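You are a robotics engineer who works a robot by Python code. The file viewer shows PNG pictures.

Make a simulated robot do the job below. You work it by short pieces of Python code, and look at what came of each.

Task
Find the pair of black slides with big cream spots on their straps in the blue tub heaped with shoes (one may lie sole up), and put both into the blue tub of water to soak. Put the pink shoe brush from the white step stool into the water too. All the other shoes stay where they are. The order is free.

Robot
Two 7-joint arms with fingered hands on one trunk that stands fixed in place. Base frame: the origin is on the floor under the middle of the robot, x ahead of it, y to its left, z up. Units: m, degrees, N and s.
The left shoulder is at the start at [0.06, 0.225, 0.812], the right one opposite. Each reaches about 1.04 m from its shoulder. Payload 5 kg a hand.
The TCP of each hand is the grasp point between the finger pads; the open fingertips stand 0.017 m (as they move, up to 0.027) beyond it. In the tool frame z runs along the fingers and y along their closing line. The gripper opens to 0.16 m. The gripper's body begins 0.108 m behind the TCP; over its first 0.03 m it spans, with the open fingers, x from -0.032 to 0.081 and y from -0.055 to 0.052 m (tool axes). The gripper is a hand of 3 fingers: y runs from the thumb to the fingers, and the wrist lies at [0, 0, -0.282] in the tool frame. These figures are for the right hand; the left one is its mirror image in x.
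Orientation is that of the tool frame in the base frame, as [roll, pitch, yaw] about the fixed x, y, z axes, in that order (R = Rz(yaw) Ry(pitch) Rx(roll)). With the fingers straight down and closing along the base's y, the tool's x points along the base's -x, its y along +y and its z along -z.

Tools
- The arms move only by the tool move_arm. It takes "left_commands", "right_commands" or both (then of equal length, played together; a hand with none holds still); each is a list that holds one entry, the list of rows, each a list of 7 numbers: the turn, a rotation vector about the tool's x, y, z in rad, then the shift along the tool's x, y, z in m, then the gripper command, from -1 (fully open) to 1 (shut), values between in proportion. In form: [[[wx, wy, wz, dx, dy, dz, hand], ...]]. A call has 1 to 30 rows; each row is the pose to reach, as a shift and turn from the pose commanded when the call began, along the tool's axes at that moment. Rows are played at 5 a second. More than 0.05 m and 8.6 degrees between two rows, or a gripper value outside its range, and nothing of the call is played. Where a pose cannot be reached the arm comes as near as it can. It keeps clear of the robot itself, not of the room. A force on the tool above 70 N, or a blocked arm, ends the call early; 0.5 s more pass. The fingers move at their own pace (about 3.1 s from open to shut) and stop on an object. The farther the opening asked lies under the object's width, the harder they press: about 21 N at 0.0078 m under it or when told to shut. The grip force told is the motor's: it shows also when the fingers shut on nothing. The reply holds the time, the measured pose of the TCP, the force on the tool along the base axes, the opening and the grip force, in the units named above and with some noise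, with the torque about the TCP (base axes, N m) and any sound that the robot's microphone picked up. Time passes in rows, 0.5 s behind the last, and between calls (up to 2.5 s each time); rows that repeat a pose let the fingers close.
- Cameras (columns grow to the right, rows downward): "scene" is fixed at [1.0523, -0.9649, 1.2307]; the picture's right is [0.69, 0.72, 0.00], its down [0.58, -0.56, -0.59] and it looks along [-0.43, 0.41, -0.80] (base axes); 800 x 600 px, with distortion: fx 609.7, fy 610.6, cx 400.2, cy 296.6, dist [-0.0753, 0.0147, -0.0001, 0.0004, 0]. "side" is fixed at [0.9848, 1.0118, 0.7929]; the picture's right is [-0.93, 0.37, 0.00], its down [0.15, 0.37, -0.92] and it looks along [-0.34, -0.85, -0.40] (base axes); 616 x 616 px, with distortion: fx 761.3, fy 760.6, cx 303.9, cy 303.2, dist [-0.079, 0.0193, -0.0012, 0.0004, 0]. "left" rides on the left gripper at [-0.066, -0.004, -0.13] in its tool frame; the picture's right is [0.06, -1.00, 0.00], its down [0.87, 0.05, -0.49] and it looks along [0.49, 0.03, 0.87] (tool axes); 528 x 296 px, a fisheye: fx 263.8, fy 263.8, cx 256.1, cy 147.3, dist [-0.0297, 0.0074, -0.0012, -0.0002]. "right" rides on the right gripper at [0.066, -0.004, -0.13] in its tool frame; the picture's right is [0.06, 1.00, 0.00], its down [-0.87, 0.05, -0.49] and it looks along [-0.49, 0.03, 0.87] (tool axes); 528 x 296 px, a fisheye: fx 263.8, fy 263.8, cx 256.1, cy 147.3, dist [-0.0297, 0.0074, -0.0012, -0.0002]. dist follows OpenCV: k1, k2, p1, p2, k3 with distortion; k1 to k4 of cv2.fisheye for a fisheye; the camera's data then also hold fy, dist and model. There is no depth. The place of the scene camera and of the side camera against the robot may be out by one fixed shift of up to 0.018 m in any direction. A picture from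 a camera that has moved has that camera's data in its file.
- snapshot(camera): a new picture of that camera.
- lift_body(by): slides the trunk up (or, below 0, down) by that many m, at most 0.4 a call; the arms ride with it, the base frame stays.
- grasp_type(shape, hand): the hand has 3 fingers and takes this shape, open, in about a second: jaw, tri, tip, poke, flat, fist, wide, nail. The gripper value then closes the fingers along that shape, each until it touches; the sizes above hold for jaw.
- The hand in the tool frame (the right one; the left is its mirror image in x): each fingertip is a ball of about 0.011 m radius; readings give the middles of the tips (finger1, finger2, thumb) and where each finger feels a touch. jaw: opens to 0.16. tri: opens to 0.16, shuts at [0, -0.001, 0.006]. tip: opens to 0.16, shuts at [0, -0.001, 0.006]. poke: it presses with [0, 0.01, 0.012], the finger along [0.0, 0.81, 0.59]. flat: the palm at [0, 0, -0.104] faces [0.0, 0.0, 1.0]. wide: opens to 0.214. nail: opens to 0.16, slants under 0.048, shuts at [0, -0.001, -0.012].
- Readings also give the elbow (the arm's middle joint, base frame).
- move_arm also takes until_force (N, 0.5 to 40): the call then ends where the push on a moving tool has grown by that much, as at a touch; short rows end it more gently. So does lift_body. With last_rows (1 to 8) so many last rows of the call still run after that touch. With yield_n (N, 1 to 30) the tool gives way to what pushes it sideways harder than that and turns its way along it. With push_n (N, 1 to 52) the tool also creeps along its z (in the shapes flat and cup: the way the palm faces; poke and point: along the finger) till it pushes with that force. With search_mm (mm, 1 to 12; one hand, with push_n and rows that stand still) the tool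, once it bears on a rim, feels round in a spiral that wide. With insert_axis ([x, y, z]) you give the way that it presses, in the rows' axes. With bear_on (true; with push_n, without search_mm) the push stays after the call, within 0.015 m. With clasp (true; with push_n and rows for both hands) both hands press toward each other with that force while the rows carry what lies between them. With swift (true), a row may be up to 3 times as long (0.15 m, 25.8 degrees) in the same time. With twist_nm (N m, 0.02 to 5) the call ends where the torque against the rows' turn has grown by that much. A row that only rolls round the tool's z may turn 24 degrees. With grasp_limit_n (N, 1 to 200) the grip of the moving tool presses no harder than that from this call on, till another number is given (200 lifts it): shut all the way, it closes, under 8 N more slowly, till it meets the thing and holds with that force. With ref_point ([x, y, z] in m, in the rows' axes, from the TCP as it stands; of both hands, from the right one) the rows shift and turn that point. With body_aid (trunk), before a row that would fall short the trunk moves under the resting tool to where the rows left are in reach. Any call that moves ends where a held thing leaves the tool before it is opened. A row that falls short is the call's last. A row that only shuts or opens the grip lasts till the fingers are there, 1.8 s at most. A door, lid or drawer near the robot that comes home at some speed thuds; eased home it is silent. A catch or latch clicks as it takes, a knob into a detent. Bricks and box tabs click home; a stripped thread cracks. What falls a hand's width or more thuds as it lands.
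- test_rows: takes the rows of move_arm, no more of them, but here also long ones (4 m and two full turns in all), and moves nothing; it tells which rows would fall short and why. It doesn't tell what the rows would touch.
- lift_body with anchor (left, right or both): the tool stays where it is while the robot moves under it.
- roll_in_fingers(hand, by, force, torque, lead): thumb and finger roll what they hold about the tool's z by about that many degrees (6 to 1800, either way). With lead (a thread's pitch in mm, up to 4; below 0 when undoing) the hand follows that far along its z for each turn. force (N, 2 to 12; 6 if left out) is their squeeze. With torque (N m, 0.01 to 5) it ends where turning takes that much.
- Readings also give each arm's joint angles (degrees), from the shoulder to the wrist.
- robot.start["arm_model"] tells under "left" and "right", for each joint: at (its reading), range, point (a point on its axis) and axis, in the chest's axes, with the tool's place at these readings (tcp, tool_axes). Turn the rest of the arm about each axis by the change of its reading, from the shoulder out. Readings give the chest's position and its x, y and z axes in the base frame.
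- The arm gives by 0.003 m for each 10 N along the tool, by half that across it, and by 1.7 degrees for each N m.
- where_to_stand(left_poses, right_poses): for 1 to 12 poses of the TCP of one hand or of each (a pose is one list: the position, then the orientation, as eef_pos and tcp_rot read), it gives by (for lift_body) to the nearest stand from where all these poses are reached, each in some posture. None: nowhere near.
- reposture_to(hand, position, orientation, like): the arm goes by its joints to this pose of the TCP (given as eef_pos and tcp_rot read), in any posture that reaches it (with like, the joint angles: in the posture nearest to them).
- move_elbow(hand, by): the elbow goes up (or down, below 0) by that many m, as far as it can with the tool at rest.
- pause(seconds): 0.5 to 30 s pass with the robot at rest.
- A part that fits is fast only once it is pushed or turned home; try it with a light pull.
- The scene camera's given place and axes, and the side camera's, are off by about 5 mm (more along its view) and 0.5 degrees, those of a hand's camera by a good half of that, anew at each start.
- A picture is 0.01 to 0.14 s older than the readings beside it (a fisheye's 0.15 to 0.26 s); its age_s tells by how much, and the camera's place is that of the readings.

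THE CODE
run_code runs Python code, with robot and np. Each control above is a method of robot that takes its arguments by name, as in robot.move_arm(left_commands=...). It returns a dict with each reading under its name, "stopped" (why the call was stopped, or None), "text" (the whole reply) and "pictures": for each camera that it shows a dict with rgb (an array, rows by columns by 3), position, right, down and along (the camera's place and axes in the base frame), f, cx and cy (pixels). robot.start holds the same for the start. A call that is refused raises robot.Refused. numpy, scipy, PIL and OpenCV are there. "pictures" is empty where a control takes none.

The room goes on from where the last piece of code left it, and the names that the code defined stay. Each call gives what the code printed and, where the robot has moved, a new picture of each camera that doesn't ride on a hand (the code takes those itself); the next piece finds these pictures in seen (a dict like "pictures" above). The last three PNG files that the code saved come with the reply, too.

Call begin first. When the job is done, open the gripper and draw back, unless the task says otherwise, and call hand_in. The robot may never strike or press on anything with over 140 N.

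Request:
begin()

```text
The code runs in /workdir/runs/start0.
time_s: 0.0
left_eef_pos: [0.6092, -0.113, 0.4079]
left_tcp_rot: [-179.9, 0.0, 180.0]
left_force: [-0.2, -0.6, -0.1]
left_ft_torque: [-0.01, 0.01, 0.03]
left_gripper_width: 0.1601
left_gripper_force: 0.2
left_shape: jaw
left_fingertips: [[-0.0157, 0.0909, 0.0055], [0.0149, 0.0914, 0.0066], [0.0002, -0.0931, 0.0053]]
left_joint angles: [-36.7, 78.4, -17.0, 72.5, -12.8, 47.1, 109.7]
left_elbow: [0.3884, 0.0245, 0.9343]
right_eef_pos: [0.0684, -0.6857, 0.4225]
right_tcp_rot: [-180.0, 0.0, 180.0]
right_force: [0.3, -0.6, -0.8]
right_ft_torque: [-0.01, 0.01, -0.01]
right_gripper_width: 0.1602
right_gripper_force: 0.1
right_shape: jaw
right_fingertips: [[0.0152, 0.0894, 0.0068], [-0.0156, 0.0901, 0.007], [0.0003, -0.0921, 0.0048]]
right_joint angles: [110.6, 33.4, 27.6, 115.1, -53.8, 23.4, -142.3]
right_elbow: [-0.0139, -0.5616, 1.0263]
trunk travel left (down, up): [-0.2, 0.39]
chest position: [-0.0009, -0.0009, 0.8118]
chest axes: [[1.0, 0.0, -0.0001], [0.0, 1.0, 0.0002], [0.0001, -0.0002, 1.0]]
at 0 s; pictures: scene, side
```

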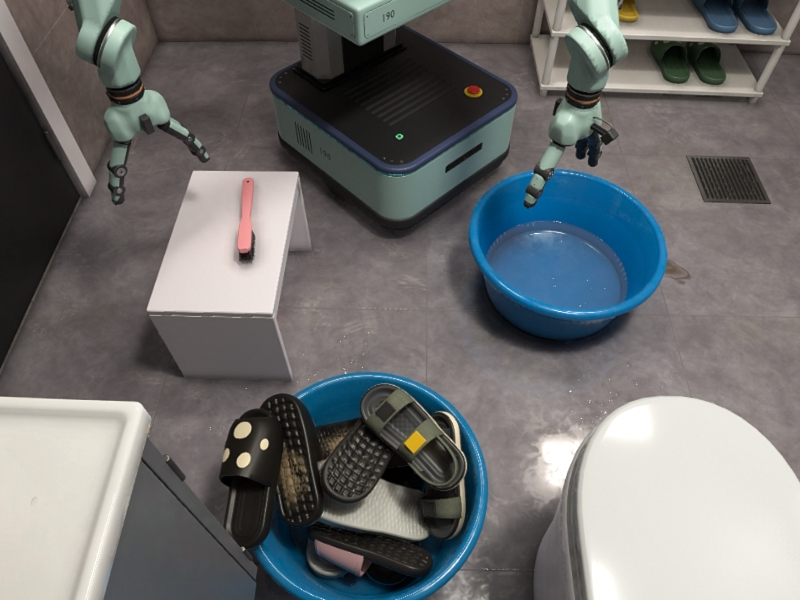

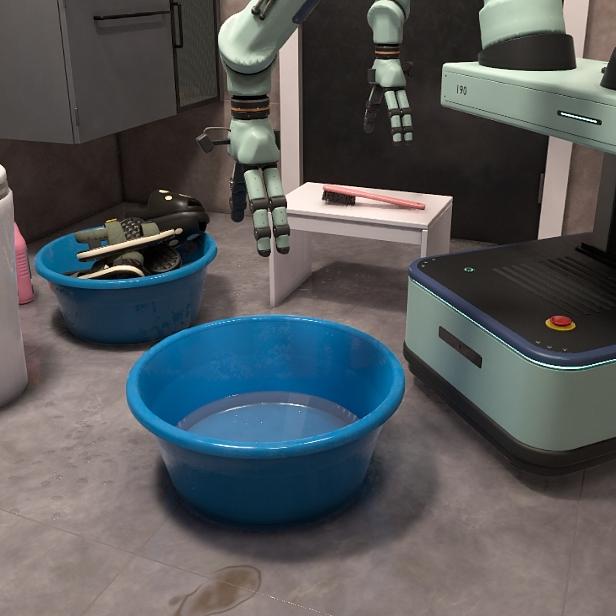

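```python
import numpy as np, cv2, json
from PIL import Image
s=robot.start
print(s.keys())
for k,v in s['pictures'].items():
    print(k,{a:(b if a!='rgb' else b.shape) for a,b in v.items()})
print(s['arm_model'])
def save(name,rgb,crop=None,scale=1):
    im=Image.fromarray(np.asarray(rgb).astype(np.uint8))
    if crop: im=im.crop(crop)
    if scale!=1: im=im.resize((int(im.width*scale),int(im.height*scale)),Image.BICUBIC)
    im.save(name)
save('a.png',s['pictures']['scene']['rgb'],(200,350,520,600),4)
save('b.png',s['pictures']['side']['rgb'],(10,160,250,360),4)
```

```text
dict_keys(['stopped', 'text', 'time_s', 'left_eef_pos', 'left_tcp_rot', 'left_force', 'left_ft_torque', 'left_gripper_width', 'left_gripper_force', 'left_shape', 'left_fingertips', 'left_joint angles', 'left_elbow', 'right_eef_pos', 'right_tcp_rot', 'right_force', 'right_ft_torque', 'right_gripper_width', 'right_gripper_force', 'right_shape', 'right_fingertips', 'right_joint angles', 'right_elbow', 'trunk travel left (down, up)', 'chest position', 'chest axes', 'pictures', 'arm_model'])
scene {'position': array([ 1.0523, -0.9649,  1.2307]), 'right': array([0.6907, 0.7231, 0.    ]), 'down': array([ 0.582 , -0.5559, -0.5935]), 'along': array([-0.4292,  0.41  , -0.8048]), 'f': 609.7, 'cx': 400.2, 'cy': 296.6, 'fy': 610.6, 'dist': array([-0.0753,  0.0147, -0.0001,  0.0004,  0.    ]), 'model': 'radial', 'age_s': 0.031, 'rgb': (600, 800, 3)}
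right {'position': array([ 0.0039, -0.6896,  0.5526]), 'right': array([-6.280e-02,  9.981e-01, -1.000e-04]), 'down': array([0.8683, 0.0547, 0.493 ]), 'along': array([ 0.4921,  0.0309, -0.8701]), 'f': 263.8, 'cx': 256.1, 'cy': 147.3, 'fy': 263.8, 'dist': array([-0.0297,  0.0074, -0.0012, -0.0002]), 'model': 'fisheye', 'age_s': 0.243, 'rgb': (296, 528, 3)}
left {'position': array([ 0.6746, -0.1171,  0.5374]), 'right': array([-6.250e-02, -9.981e-01,  2.000e-04]), 'down': array([-0.8701,  0.0547,  0.4898]), 'along': array([-0.4888,  0.0304, -0.8719]), 'f': 263.8, 'cx': 256.1, 'cy': 147.3, 'fy': 263.8, 'dist': array([-0.0297,  0.0074, -0.0012, -0.0002]), 'model': 'fisheye', 'age_s': 0.192, 'rgb': (296, 528, 3)}
side {'position': array([0.9848, 1.0118, 0.7929]), 'right': array([-0.9282,  0.372 ,  0.    ]), 'down': array([ 0.1483,  0.3701, -0.9171]), 'along': array([-0.3412, -0.8513, -0.3987]), 'f': 761.3, 'cx': 303.9, 'cy': 303.2, 'fy': 760.6, 'dist': array([-0.079 ,  0.0193, -0.0012,  0.0004,  0.    ]), 'model': 'radial', 'age_s': 0.05, 'rgb': (616, 616, 3)}
{'left': {'at': [-36.71, 78.35, -17.02, 72.48, -12.81, 47.08, 109.72], 'range': [[-129.0, 129.0], [-84.0, 118.0], [-147.0, 147.0], [2.0, 147.0], [-164.0, 164.0], [-164.0, 164.0], [-172.0, 172.0]], 'point': [[0.06, 0.1664, -0.1604], [0.06, 0.225, 0.0], [0.1546, 0.1671, 0.0471], [0.3882, 0.0238, 0.1211], [0.4757, -0.0305, 0.0604], [0.6081, -0.1132, -0.1223], [0.6081, -0.1132, -0.1923]], 'axis': [[0.0, 0.3431, 0.9393], [0.5977, 0.753, -0.2751], [-0.7852, 0.4806, -0.3905], [0.5242, 0.8516, -0.0059], [-0.5508, 0.3443, 0.7603], [0.2918, 0.8154, 0.5], [-0.0006, 0.0005, 1.0]], 'slides': [False, False, False, False, False, False, False], 'tcp': [0.6082, -0.1133, -0.4041], 'tool_axes': [[-1.0, 0.0, -0.0006], [0.0, 1.0, -0.0005], [0.0006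, -0.0005, -1.0]]}, 'right': {'at': [110.56, 33.37, 27.57, 115.06, -53.76, 23.42, -142.27], 'range': [[-129.0, 129.0], [-84.0, 118.0], [-147.0, 147.0], [2.0, 147.0], [-164.0, 164.0], [-164.0, 164.0], [-172.0, 172.0]], 'point': [[0.06, -0.1661, -0.1603], [0.06, -0.2246, 0.0001], [0.0367, -0.3174, 0.0734], [-0.0109, -0.5587, 0.2151], [0.0121, -0.6247, 0.1181], [0.0695, -0.6849, -0.1073], [0.0695, -0.6849, -0.1773]], 'axis': [[0.0, 0.3427, -0.9395], [0.9363, -0.33, -0.1203], [-0.1933, -0.77, 0.608], [0.9657, -0.0398, 0.2566], [0.2389, -0.2507, -0.9381], [0.6849, 0.5298, -0.5003], [0.0, -0.0003, -1.0]], 'slides': [False, False, False, False, False, False, False], 'tcp': [0.0695, -0.685, -0.389], 'tool_axes': [[-1.0, 0.0, 0.0], [0.0, 1.0, -0.0003], [0.0, -0.0003, -1.0]]}}
at 0 s; pictures: a.png, b.png
```

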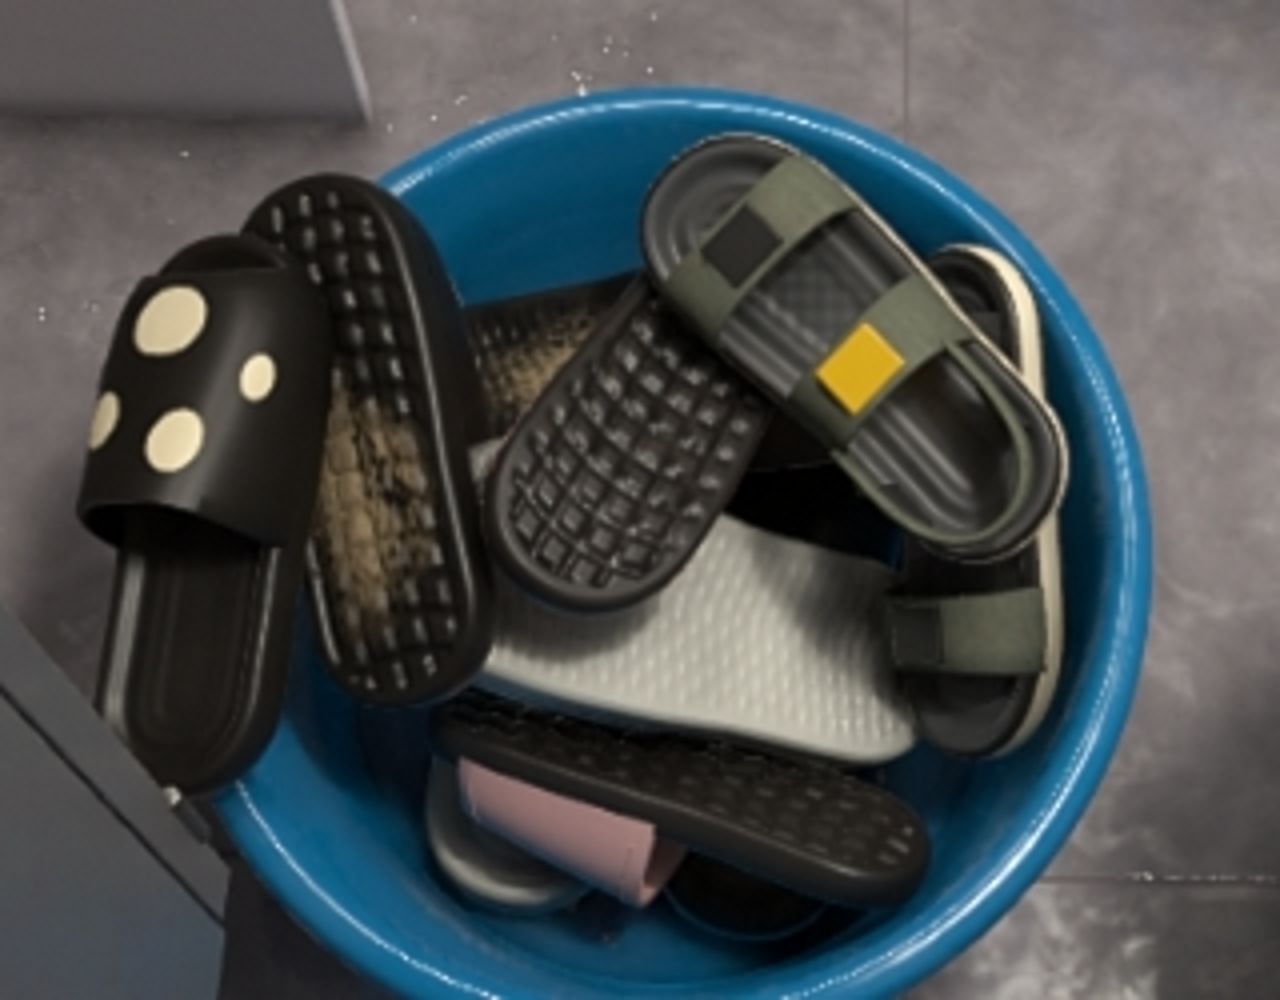

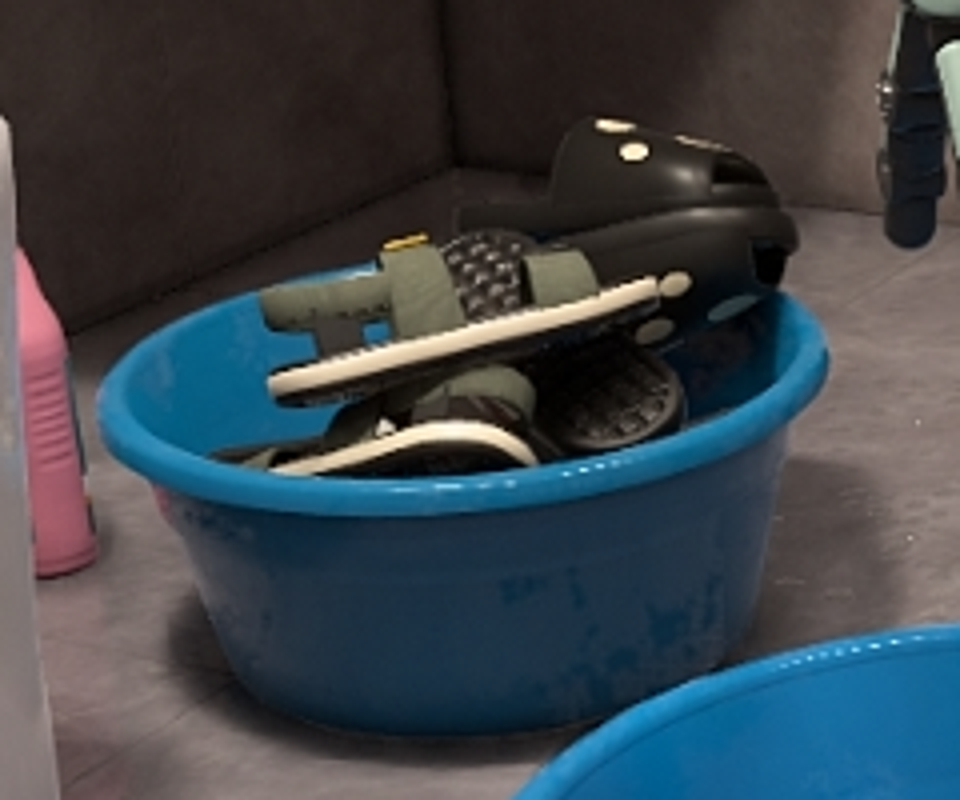

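```python
from scipy.spatial.transform import Rotation as Rot
def camR(c): return np.array([c['right'],c['down'],c['along']]).T
def K(c): return np.array([[c['f'],0,c['cx']],[0,c.get('fy',c['f']),c['cy']],[0,0,1.]])
def ray(c,uv):
    p=np.array(uv,float).reshape(-1,1,2)
    if c['model']=='fisheye':
        n=cv2.fisheye.undistortPoints(p,K(c),np.array(c['dist'],float))
    else:
        n=cv2.undistortPointsIter(p,K(c),np.array(c['dist'],float),None,None,(3,50,1e-9))
    n=n.reshape(2)
    d=camR(c)@np.array([n[0],n[1],1.]); return np.array(c['position'],float),d/np.linalg.norm(d)
def proj(c,P):
    P=np.array(P,float).reshape(-1,3)
    q=(P-c['position'])@camR(c)
    if c['model']=='fisheye':
        r=np.hypot(q[:,0],q[:,1]); th=np.arctan2(r,q[:,2]); k=c['dist']
        td=th*(1+k[0]*th**2+k[1]*th**4+k[2]*th**6+k[3]*th**8)
        uv=np.c_[c['f']*td*q[:,0]/np.maximum(r,1e-9)+c['cx'],c['fy']*td*q[:,1]/np.maximum(r,1e-9)+c['cy']]
    else:
        uv=cv2.projectPoints(q.reshape(-1,1,3),np.zeros(3),np.zeros(3),K(c),np.array(c['dist'],float))[0].reshape(-1,2)
    return uv
def onz(c,uv,z):
    o,d=ray(c,uv); return o+d*(z-o[2])/d[2]
def tri(*obs):
    A=np.zeros((3,3));b=np.zeros(3);L=[]
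    for c,uv in obs:
        o,d=ray(c,uv); M=np.eye(3)-np.outer(d,d); A+=M;b+=M@o;L.append((o,M))
    P=np.linalg.solve(A,b)
    return P.round(4),[round(float(np.linalg.norm(M@(P-o))),4) for o,M in L]
np.set_printoptions(precision=4,suppress=True)
SC=s['pictures']['scene'];SD=s['pictures']['side']
print('yellow',tri((SC,(200+860/4,350+369/4)),(SD,(10+405/4,160+242/4))))
print('spot r',tri((SC,(200+257/4,350+376/4)),(SD,(10+634/4,160+151/4))))
print('spot top',tri((SC,(200+174/4,350+440/4)),(SD,(10+614/4,160+126/4))))
print('spot front',tri((SC,(200+170/4,350+320/4)),(SD,(10+700/4,160+143/4))))
print('estop',tri((SC,(473,90)),(SD,(560,321))))
print('led',tri((SC,(399,136)),(SD,(470,269))))
save('a.png',SC['rgb'],(130,150,330,390),4)
save('b.png',SD['rgb'],(260,160,470,320),5)
im=np.vstack([s['pictures']['left']['rgb'],s['pictures']['right']['rgb']]);save('c.png',im,None,2)
```

```text
yellow (array([ 0.7788, -0.6704,  0.2837]), [0.0005, 0.0005])
spot r (array([ 0.6065, -0.8519,  0.2721]), [0.0013, 0.0013])
spot top (array([ 0.6093, -0.8943,  0.2784]), [0.0019, 0.0019])
spot front (array([ 0.5604, -0.8637,  0.2698]), [0.002, 0.002])
estop (array([0.183 , 0.1297, 0.2735]), [0.0024, 0.0024])
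led (array([ 0.1811, -0.1381,  0.2687]), [0.0026, 0.0026])
at 0 s; pictures: a.png, b.png, c.png
```

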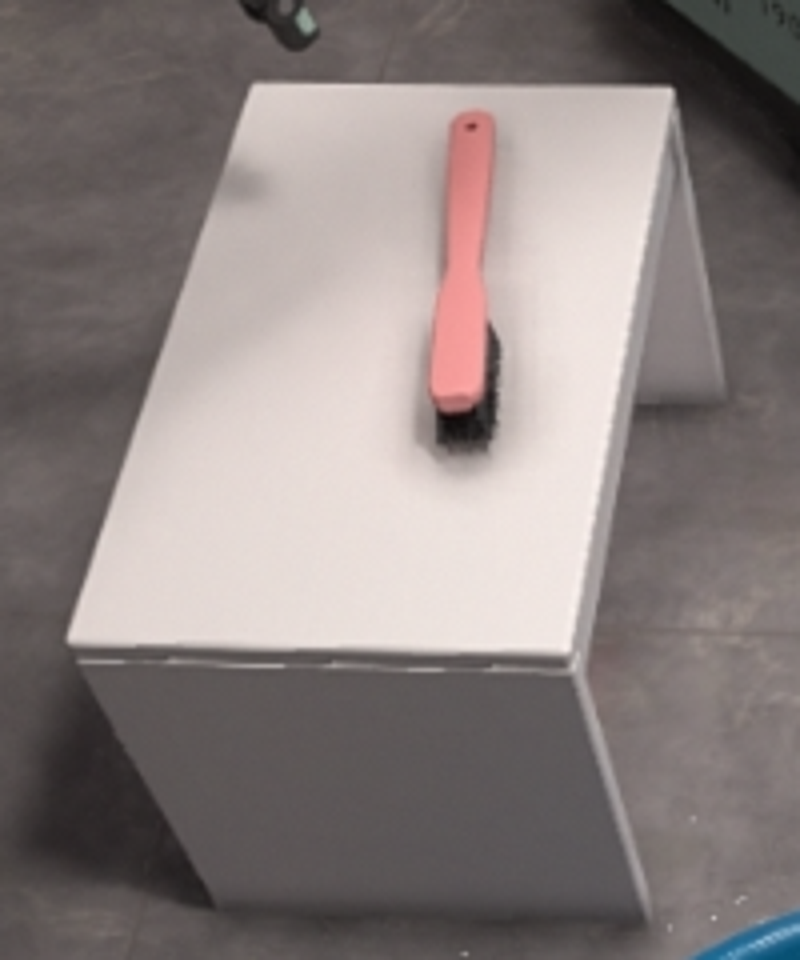

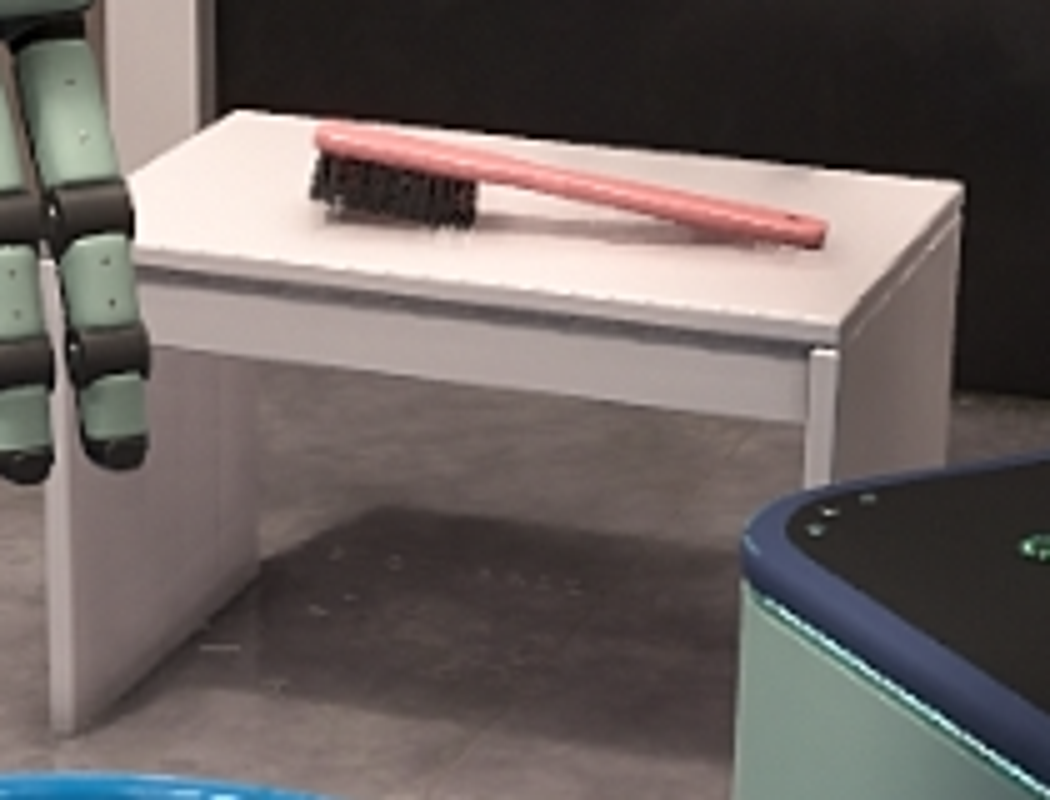

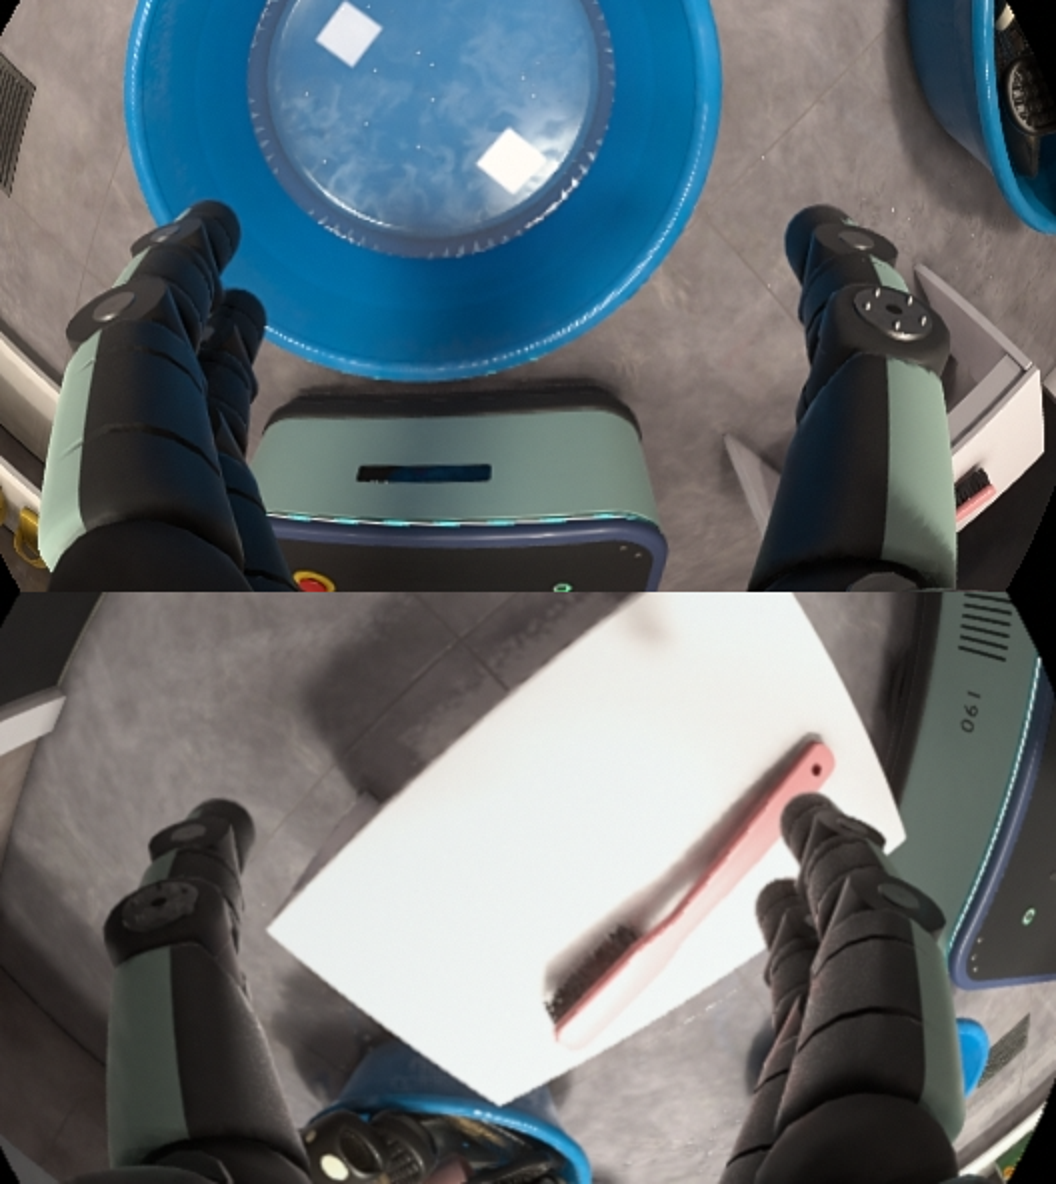

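```python
RC=s['pictures']['right'];LC=s['pictures']['left']
def sc4(x,y): return (130+x/4,150+y/4)
def sd5(x,y): return (260+x/5,160+y/5)
def rc2(x,y): return (x/2,y/2-296)
print('hole',tri((SC,sc4(472,126)),(SD,sd5(793,216))),tri((SC,sc4(472,126)),(SD,sd5(793,216)),(RC,rc2(816,770))),tri((SC,sc4(472,126)),(RC,rc2(816,770))))
print('head end',tri((SC,sc4(456,398)),(SD,sd5(322,128))),tri((SC,sc4(456,398)),(SD,sd5(322,128)),(RC,rc2(570,1043))))
print('stool c1',tri((SC,sc4(67,642)),(SD,sd5(237,110))),tri((SC,sc4(67,642)),(SD,sd5(237,110)),(RC,rc2(268,930))))
print('stool c2',tri((SC,sc4(673,88)),(SD,sd5(838,325))),tri((SC,sc4(673,88)),(SD,sd5(838,325)),(RC,rc2(906,838))))
print('stool c3',tri((SC,sc4(252,84)),(SD,sd5(963,182))))
print('stool c4',tri((SC,sc4(572,654)),(RC,rc2(499,1106))))
from scipy.optimize import least_squares
def fitcircle(obs,x0):
    def res(x):
        r=[]
        for c,pts in obs:
            for uv in pts:
                P=onz(c,uv,x[2]); r.append(np.hypot(P[0]-x[0],P[1]-x[1])-x[3])
        return r
    o=least_squares(res,x0); return o.x,np.abs(o.fun).max()
print('water',fitcircle([(SC,[(470,230),(667,255),(560,169),(575,320),(500,183),(640,205),(500,290),(640,303)]),(SD,[(126,390),(405,382),(265,315),(265,458),(180,331),(350,327)]),(LC,[(62,40),(361,40),(210,190),(300,155),(80,115)])],[0.55,0,0.2,0.2]))
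print('heap',fitcircle([(SC,[(370,371),(488,490),(460,405),(300,393),(470,560),(275,585)]),(SD,[(34,262),(217,247),(125,288),(60,238)])],[0.7,-0.7,0.2,0.2]))
for z in (0.75,0.8,0.85): print(z,[onz(SC,p,z).round(3) for p in [(148,403),(0,397),(100,599)]])
print(tri((SC,(174,466)),(SD,(178,3))))
```

```text
hole (array([ 0.0816, -0.5111,  0.2907]), [0.0011, 0.0011]) (array([ 0.0732, -0.51  ,  0.2874]), [0.0048, 0.0077, 0.0096]) (array([ 0.0666, -0.5021,  0.2762]), [0.0024, 0.0024])
head end (array([ 0.268 , -0.6442,  0.3194]), [0.0006, 0.0006]) (array([ 0.263 , -0.6405,  0.3144]), [0.0022, 0.008, 0.0086])
stool c1 (array([ 0.2258, -0.8568,  0.2739]), [0.0002, 0.0002]) (array([ 0.22  , -0.8565,  0.2677]), [0.0007, 0.0078, 0.0076])
stool c2 (array([ 0.1202, -0.4007,  0.2739]), [0.0007, 0.0007]) (array([ 0.1127, -0.3988,  0.2714]), [0.0044, 0.0073, 0.0095])
stool c3 (array([-0.0542, -0.5761,  0.2764]), [0.0018, 0.0018])
stool c4 (array([ 0.3951, -0.6776,  0.2628]), [0.0007, 0.0007])
water (array([ 0.6356, -0.034 ,  0.1872,  0.23  ]), np.float64(0.009216934037679037))
heap (array([ 0.7399, -0.7508,  0.1744,  0.2224]), np.float64(0.007221072902869358))
0.75 [array([ 0.727, -0.961,  0.75 ]), array([ 0.628, -1.058,  0.75 ]), array([ 0.843, -1.071,  0.75 ])]
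0.8 [array([ 0.761, -0.961,  0.8  ]), array([ 0.672, -1.049,  0.8  ]), array([ 0.865, -1.06 ,  0.8  ])]
0.85 [array([ 0.794, -0.962,  0.85 ]), array([ 0.716, -1.039,  0.85 ]), array([ 0.887, -1.049,  0.85 ])]
(array([ 0.6318, -0.9564,  0.6825]), [0.1111, 0.1111])
at 0 s; pictures: none, as the robot has not moved
```

```python
save('a.png',SC['rgb'],(0,380,300,600),4)
save('b.png',SD['rgb'],(0,0,300,260),4)
print(tri((SC,(257,567)),(SD,(177,114))))
for uv in [(76,143),(177,114),(218,100),(178,3),(178,47),(135,14)]:
    print(uv,[onz(SD,uv,z).round(3) for z in (0.35,0.4,0.45,0.5)])
for uv in [(257,567),(148,435)]:
    print(uv,[onz(SC,uv,z).round(3) for z in (0.35,0.4,0.45,0.5,0.7,0.8)])
# fingertips for camera shift
def Rm(rot): return Rot.from_euler('xyz',rot,degrees=True).as_matrix()
for h in ('left','right'):
    R=Rm(s[h+'_tcp_rot']);P=np.array(s[h+'_eef_pos'])+np.array(s[h+'_fingertips'])@R.T
    print(h,P,proj(SC,P),proj(SD,P))
```

```text
(array([ 0.6735, -0.9557,  0.4289]), [0.1265, 0.1265])
(76, 143) [array([ 0.785, -1.255,  0.35 ]), array([ 0.807, -0.999,  0.4  ]), array([ 0.83 , -0.743,  0.45 ]), array([ 0.853, -0.487,  0.5  ])]
(177, 114) [array([ 0.402, -1.623,  0.35 ]), array([ 0.468, -1.326,  0.4  ]), array([ 0.534, -1.028,  0.45 ]), array([ 0.599, -0.731,  0.5  ])]
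(218, 100) [array([ 0.183, -1.876,  0.35 ]), array([ 0.274, -1.55 ,  0.4  ]), array([ 0.364, -1.224,  0.45 ]), array([ 0.455, -0.898,  0.5  ])]
(178, 3) [array([ -2.399, -13.661,   0.35 ]), array([ -2.017, -12.004,   0.4  ]), array([ -1.635, -10.348,   0.45 ]), array([-1.253, -8.691,  0.5  ])]
(178, 47) [array([-0.223, -4.295,  0.35 ]), array([-0.086, -3.696,  0.4  ]), array([ 0.05 , -3.097,  0.45 ]), array([ 0.186, -2.498,  0.5  ])]
(135, 14) [array([-0.872, -9.552,  0.35 ]), array([-0.662, -8.36 ,  0.4  ]), array([-0.453, -7.167,  0.45 ]), array([-0.243, -5.975,  0.5  ])]
(257, 567) [array([ 0.78 , -0.977,  0.35 ]), array([ 0.795, -0.976,  0.4  ]), array([ 0.811, -0.975,  0.45 ]), array([ 0.826, -0.975,  0.5  ]), array([ 0.888, -0.972,  0.7  ]), array([ 0.919, -0.971,  0.8  ])]
(148, 435) [array([ 0.505, -0.986,  0.35 ]), array([ 0.536, -0.985,  0.4  ]), array([ 0.567, -0.984,  0.45 ]), array([ 0.598, -0.982,  0.5  ]), array([ 0.722, -0.978,  0.7  ]), array([ 0.784, -0.975,  0.8  ])]
left [[ 0.6249 -0.0221  0.4022]
 [ 0.5943 -0.0216  0.4011]
 [ 0.609  -0.2061  0.4028]] [[588.7675 159.2537]
 [576.689  152.3276]
 [526.2076 198.5495]] [[270.6989 252.1773]
 [289.6016 250.4535]
 [243.8866 217.6561]]
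right [[ 0.0532 -0.5963  0.4157]
 [ 0.084  -0.5956  0.4155]
 [ 0.0681 -0.7778  0.4177]] [[194.0327 149.0067]
 [202.3741 156.0113]
 [117.7198 195.6136]] [[413.8563 143.4826]
 [402.7959 144.546 ]
 [374.6051 129.9062]]
at 0 s; pictures: a.png, b.png
```

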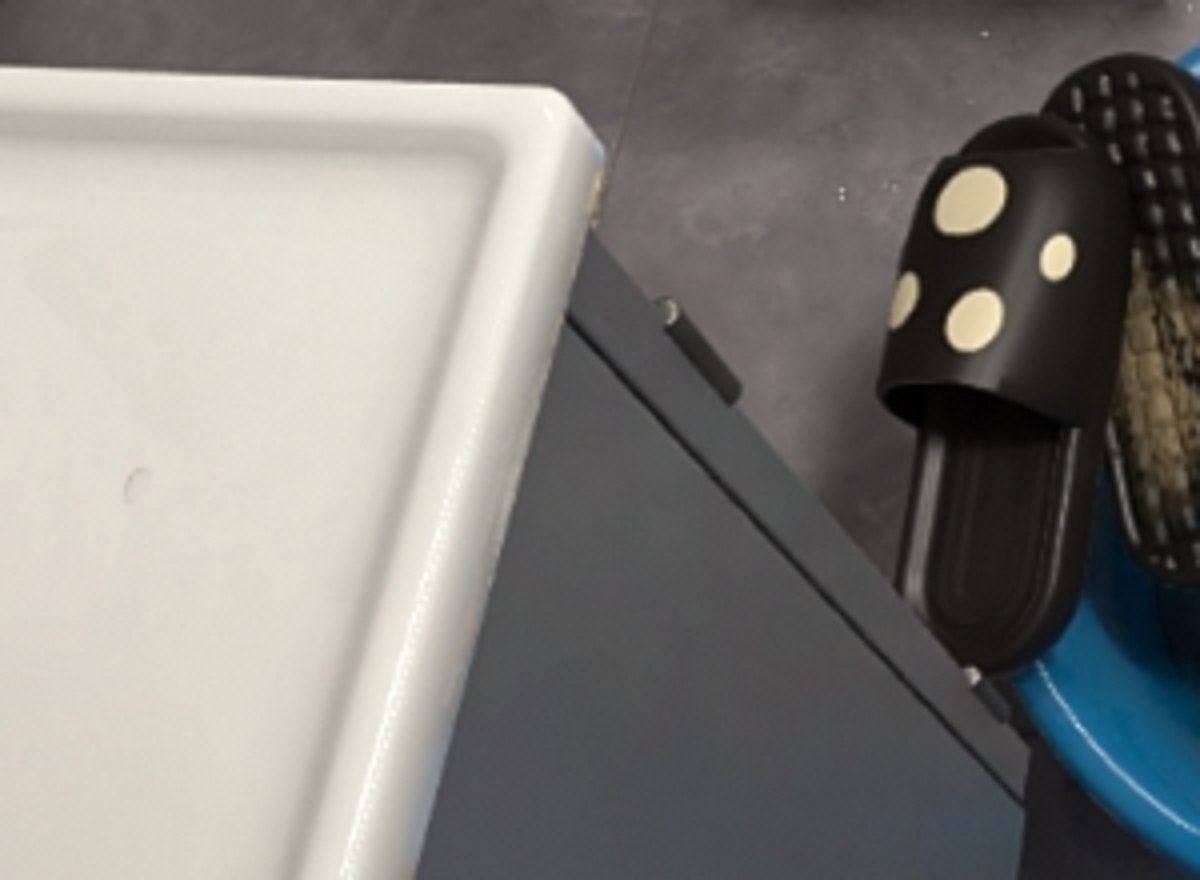

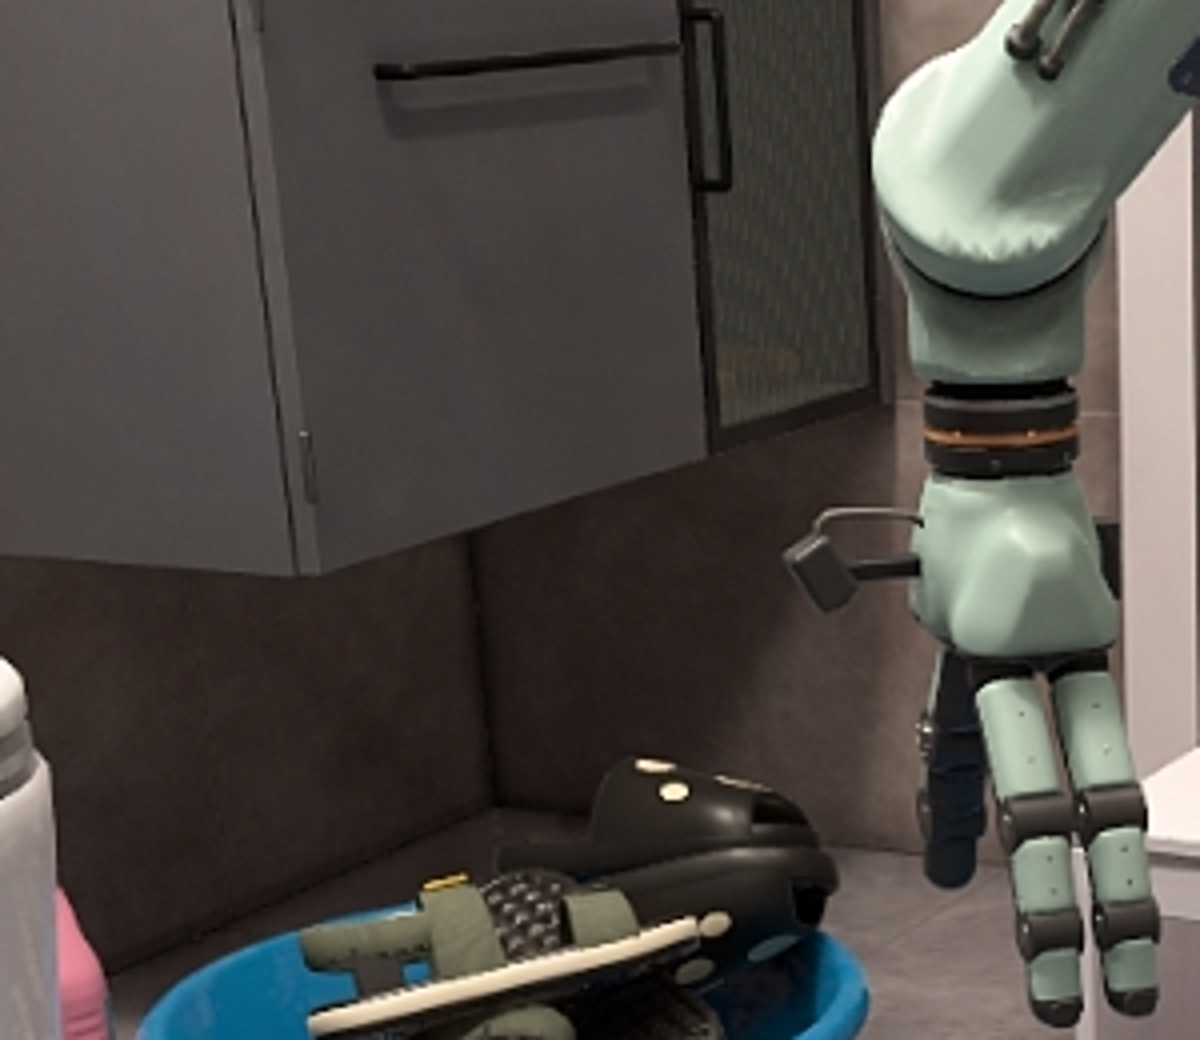

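```python
from scipy.spatial.transform import Slerp
ST=dict(s)
GR={'left':-1.0,'right':-1.0}
def upd(r):
    for k,v in r.items():
        if k!='pictures': ST[k]=v
    return r
def pose(h): return np.array(ST[h+'_eef_pos'],float),Rm(ST[h+'_tcp_rot'])
def eul(R): return Rot.from_matrix(R).as_euler('xyz',degrees=True)
def brief(r,h):
    print('t',r.get('time_s'),'stopped',r.get('stopped'),'| pos',np.array(r[h+'_eef_pos']),'rot',np.array(r[h+'_tcp_rot']),'F',np.array(r[h+'_force']),'T',np.array(r[h+'_ft_torque']),'w',r[h+'_gripper_width'],'gf',r[h+'_gripper_force'],'J',np.array(r[h+'_joint angles']))
    known=('time_s','left_','right_','trunk travel','chest ')
    for l in r['text'].split('\n'):
        if l.strip() and (not l.startswith(known) or 'touch' in l): print('   >',l)
def mkrows(h,P,R,g=None,step=0.03,astep=6.0,ease=True,P0=None,R0=None,n=None):
    if P0 is None: P0,R0=pose(h)
    P=np.array(P,float)
    if R is None: R=R0
    g0=GR[h]
    if g is None: g=g0
    rv=Rot.from_matrix(R0.T@R).as_rotvec(); d=R0.T@(P-P0)
    k=1.5 if ease else 1
    if n is None: n=int(max(1,np.ceil(k*np.linalg.norm(d)/step),np.ceil(k*np.degrees(np.linalg.norm(rv))/astep)))
    rows=[]
    for i in range(1,n+1):
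        t=i/n
        if ease: t=t*t*(3-2*t)
        rows.append([*map(float,rv*t),*map(float,d*t),float(g)])
    return rows
def goto(h,P,R=None,g=None,step=0.035,astep=7.0,ease=True,quiet=False,hold=0,**kw):
    P=np.array(P,float)
    P0,R0=pose(h)
    if R is None: R=R0
    rows=mkrows(h,P,R,g,step,astep,ease)
    if len(rows)+hold>30:
        Rmid=R0@Rot.from_rotvec(Rot.from_matrix(R0.T@R).as_rotvec()/2).as_matrix()
        r=goto(h,(P0+P)/2,Rmid,g,step,astep,ease,True,**kw)
        if r['stopped']: brief(r,h); return r
        return goto(h,P,R,g,step,astep,ease,quiet,hold,**kw)
    rows+= [rows[-1]]*hold
    r=upd(robot.move_arm(**{h+'_commands':[rows]},**kw))
    if g is not None: GR[h]=g
    if not quiet: brief(r,h)
    return r
def test(h,P,R):
    rows=mkrows(h,P,R,None,n=20,ease=False)
    r=robot.test_rows(**{h+'_commands':[rows]}); print(r['text']); return r
def grip(h,g,n=3,**kw):
    r=upd(robot.move_arm(**{h+'_commands':[[[0,0,0,0,0,0,float(g)]]*n]},**kw)); GR[h]=g; brief(r,h); return r
def snap(cam):
    r=robot.snapshot(camera=cam); return r['pictures'][cam]
def Rzy(z,y):
    z=np.array(z,float);z/=np.linalg.norm(z);y=np.array(y,float);y-=z*(y@z);y/=np.linalg.norm(y)
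    return np.array([np.cross(y,z),y,z]).T
def gw(w): return float(np.clip(1-2*w/0.16,-1,1))
print('water edge',fitcircle([(SC,[(486,258),(627,282),(555,221),(600,238),(510,230)]),(SD,[(265,391),(355,415),(182,420),(220,398),(310,396)]),(LC,[(124,40),(307,35),(215,129),(280,100),(150,100)])],[0.63,0,0.05,0.17]))
print('water edge fixed',fitcircle([(SC,[(486,258),(627,282),(555,221),(600,238),(510,230)]),(SD,[(265,391),(355,415),(182,420),(220,398),(310,396)])],[0.63,0,0.05,0.17]))
save('a.png',SC['rgb'],(460,130,700,350),4)
save('b.png',SD['rgb'],(110,200,420,540),3)
save('c.png',SC['rgb'],(90,110,230,220),7)
```

```text
water edge (array([ 0.6337, -0.0322,  0.0534,  0.1759]), np.float64(0.006974247694976454))
water edge fixed (array([ 0.635 , -0.0329,  0.0544,  0.1743]), np.float64(0.005491196094432271))
at 0 s; pictures: a.png, b.png, c.png
```

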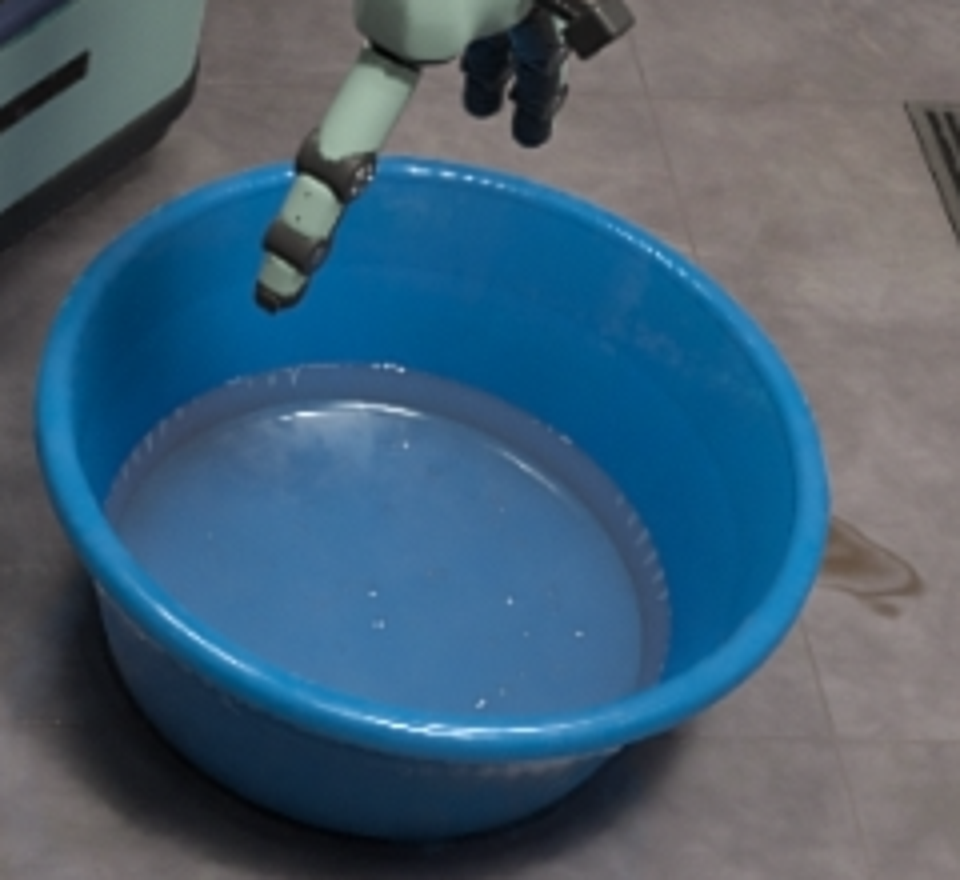

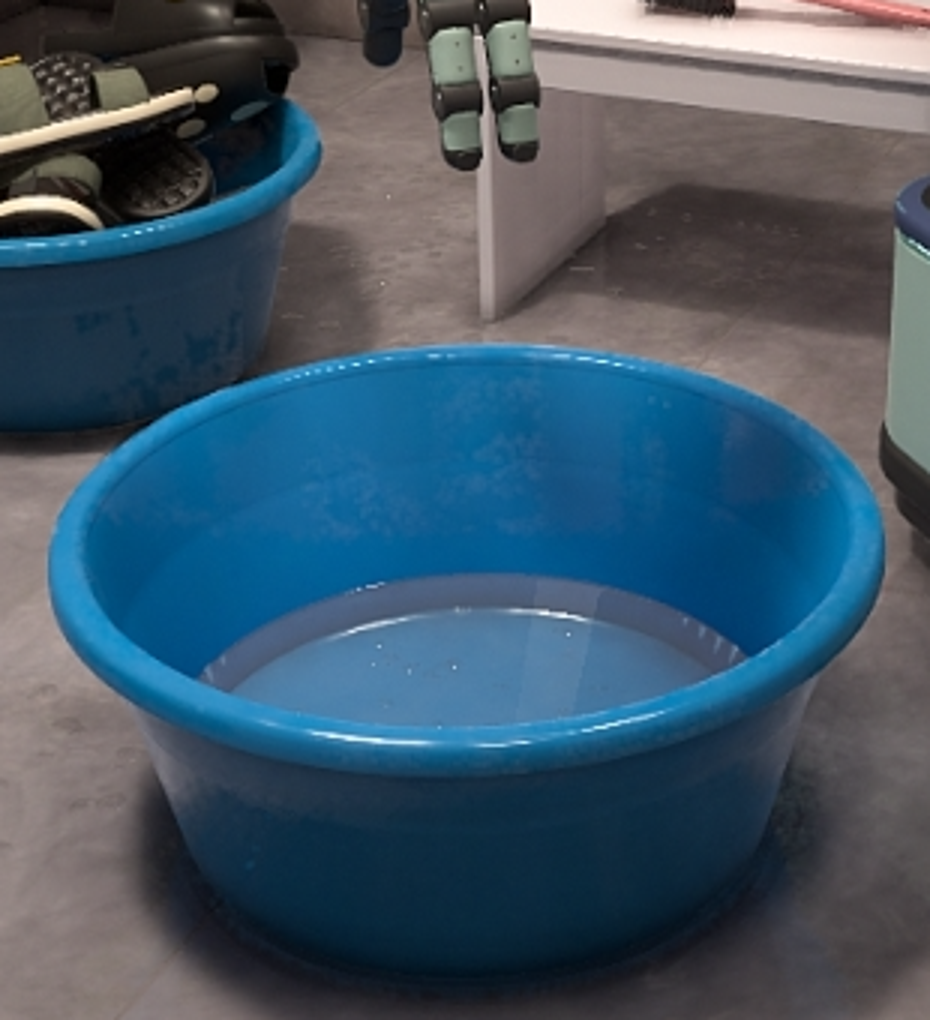

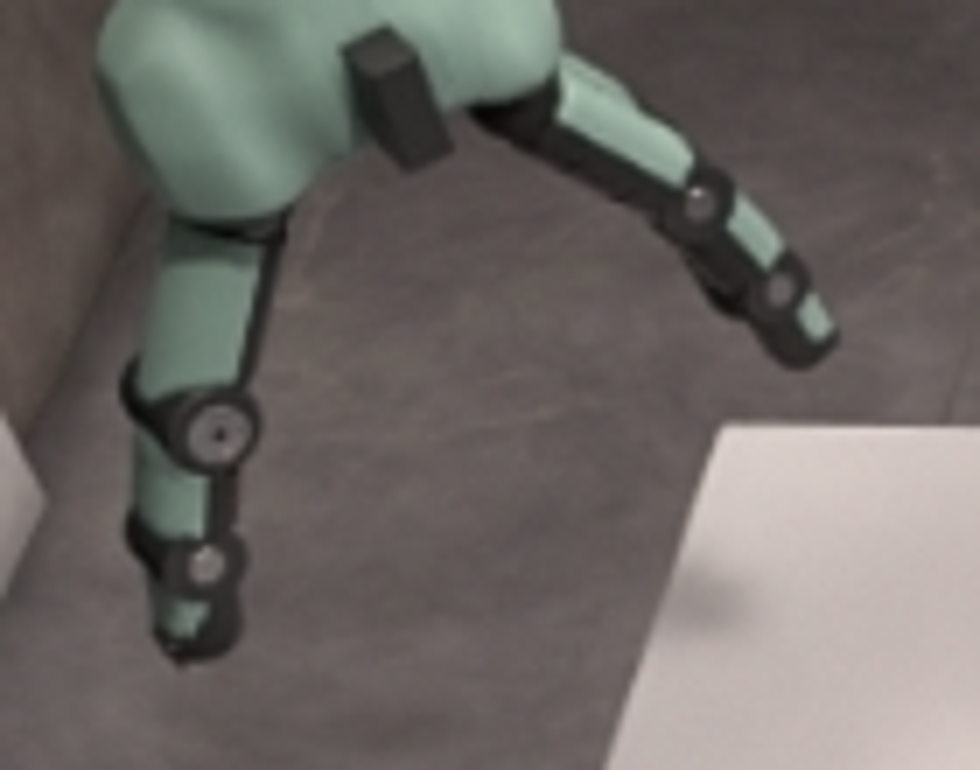

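```python
print('rack',[onz(SC,p,0).round(2) for p in [(543,97),(753,102)]],'toilet',[onz(SC,p,0.42).round(2) for p in [(660,398),(580,470),(620,410),(578,560)]])
P,R=pose('left')
test('left',[0.45,0.27,0.6],R)
r=goto('left',[0.45,0.27,0.6],R)
Rb=Rm([180,0,145])
print(Rb)
test('right',[0.17,-0.575,0.42],Rb)
```

```text
rack [array([0.13, 0.58, 0.  ]), array([0.63, 1.1 , 0.  ])] toilet [array([ 1.02, -0.4 ,  0.42]), array([ 1.01, -0.58,  0.42]), array([ 0.99, -0.46,  0.42]), array([ 1.08, -0.68,  0.42])]
every row is in reach
left fingertips at the last pose, as now bent (base frame): [[0.464, 0.36, 0.594], [0.434, 0.36, 0.594], [0.449, 0.177, 0.595]]
t 4.3 stopped None | pos [0.4486 0.2691 0.6017] rot [-179.8    0.1  180. ] F [ 0.3 -0.7 -0.5] T [ 0.02  0.01 -0.01] w 0.1601 gf 0.0 J [-25.7  23.  -33.1 129.  -24.1  35.3  88.9]
   > left joints allow a turn about the tool's z of: [290.0, -230.0]
[[-0.8192  0.5736  0.    ]
 [ 0.5736  0.8192  0.    ]
 [ 0.      0.     -1.    ]]
every row is in reach
right fingertips at the last pose, as now bent (base frame): [[0.211, -0.492, 0.413], [0.235, -0.509, 0.413], [0.118, -0.65, 0.415]]
at 4 s; pictures: scene, side
```

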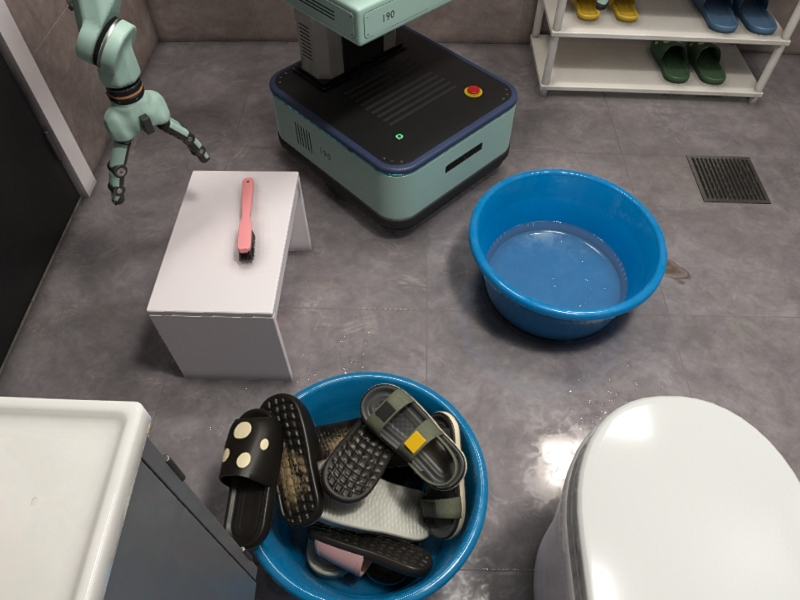

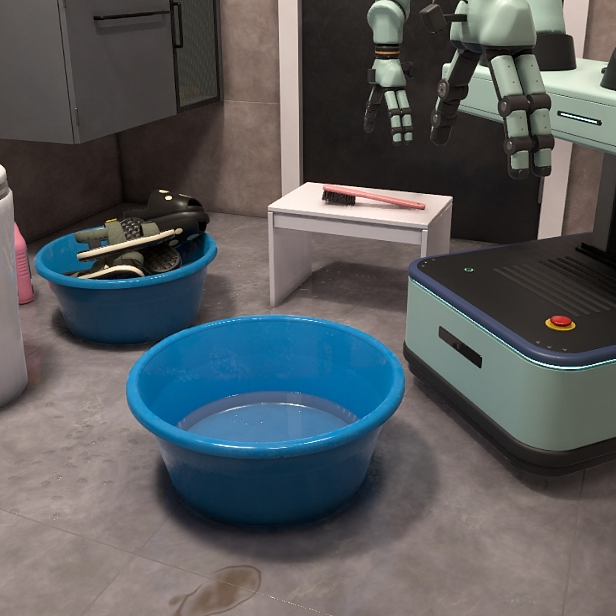

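```python
r=goto('right',[0.17,-0.575,0.42],Rb)
robot.pause(seconds=0.5)
B1=snap('right')
r=goto('right',[0.19,-0.589,0.36],Rb)
robot.pause(seconds=0.5)
B2=snap('right')
save('a.png',np.vstack([B1['rgb'],B2['rgb']]),None,2.5)
```

```text
t 6.4 stopped None | pos [ 0.1713 -0.5745  0.4194] rot [-179.9    0.2  144.7] F [-1.  -0.7  0.1] T [-0.02  0.02  0.01] w 0.1603 gf 0.0 J [ 63.3  28.8 -11.4 131.9 -47.    0.7 -80.7]
   > right joints allow a turn about the tool's z of: [360.0, -210.0]
t 8.0 stopped None | pos [ 0.1897 -0.5891  0.3614] rot [179.9  -0.2 145.2] F [ 0.4 -0.5 -0.9] T [ 0.02 -0.03  0.03] w 0.1603 gf 0.1 J [ 61.3  38.9 -12.8 124.3 -45.5  -1.9 -78.6]
   > right joints allow a turn about the tool's z of: [360.0, -210.0]
at 9 s; pictures: scene, side, a.png
```

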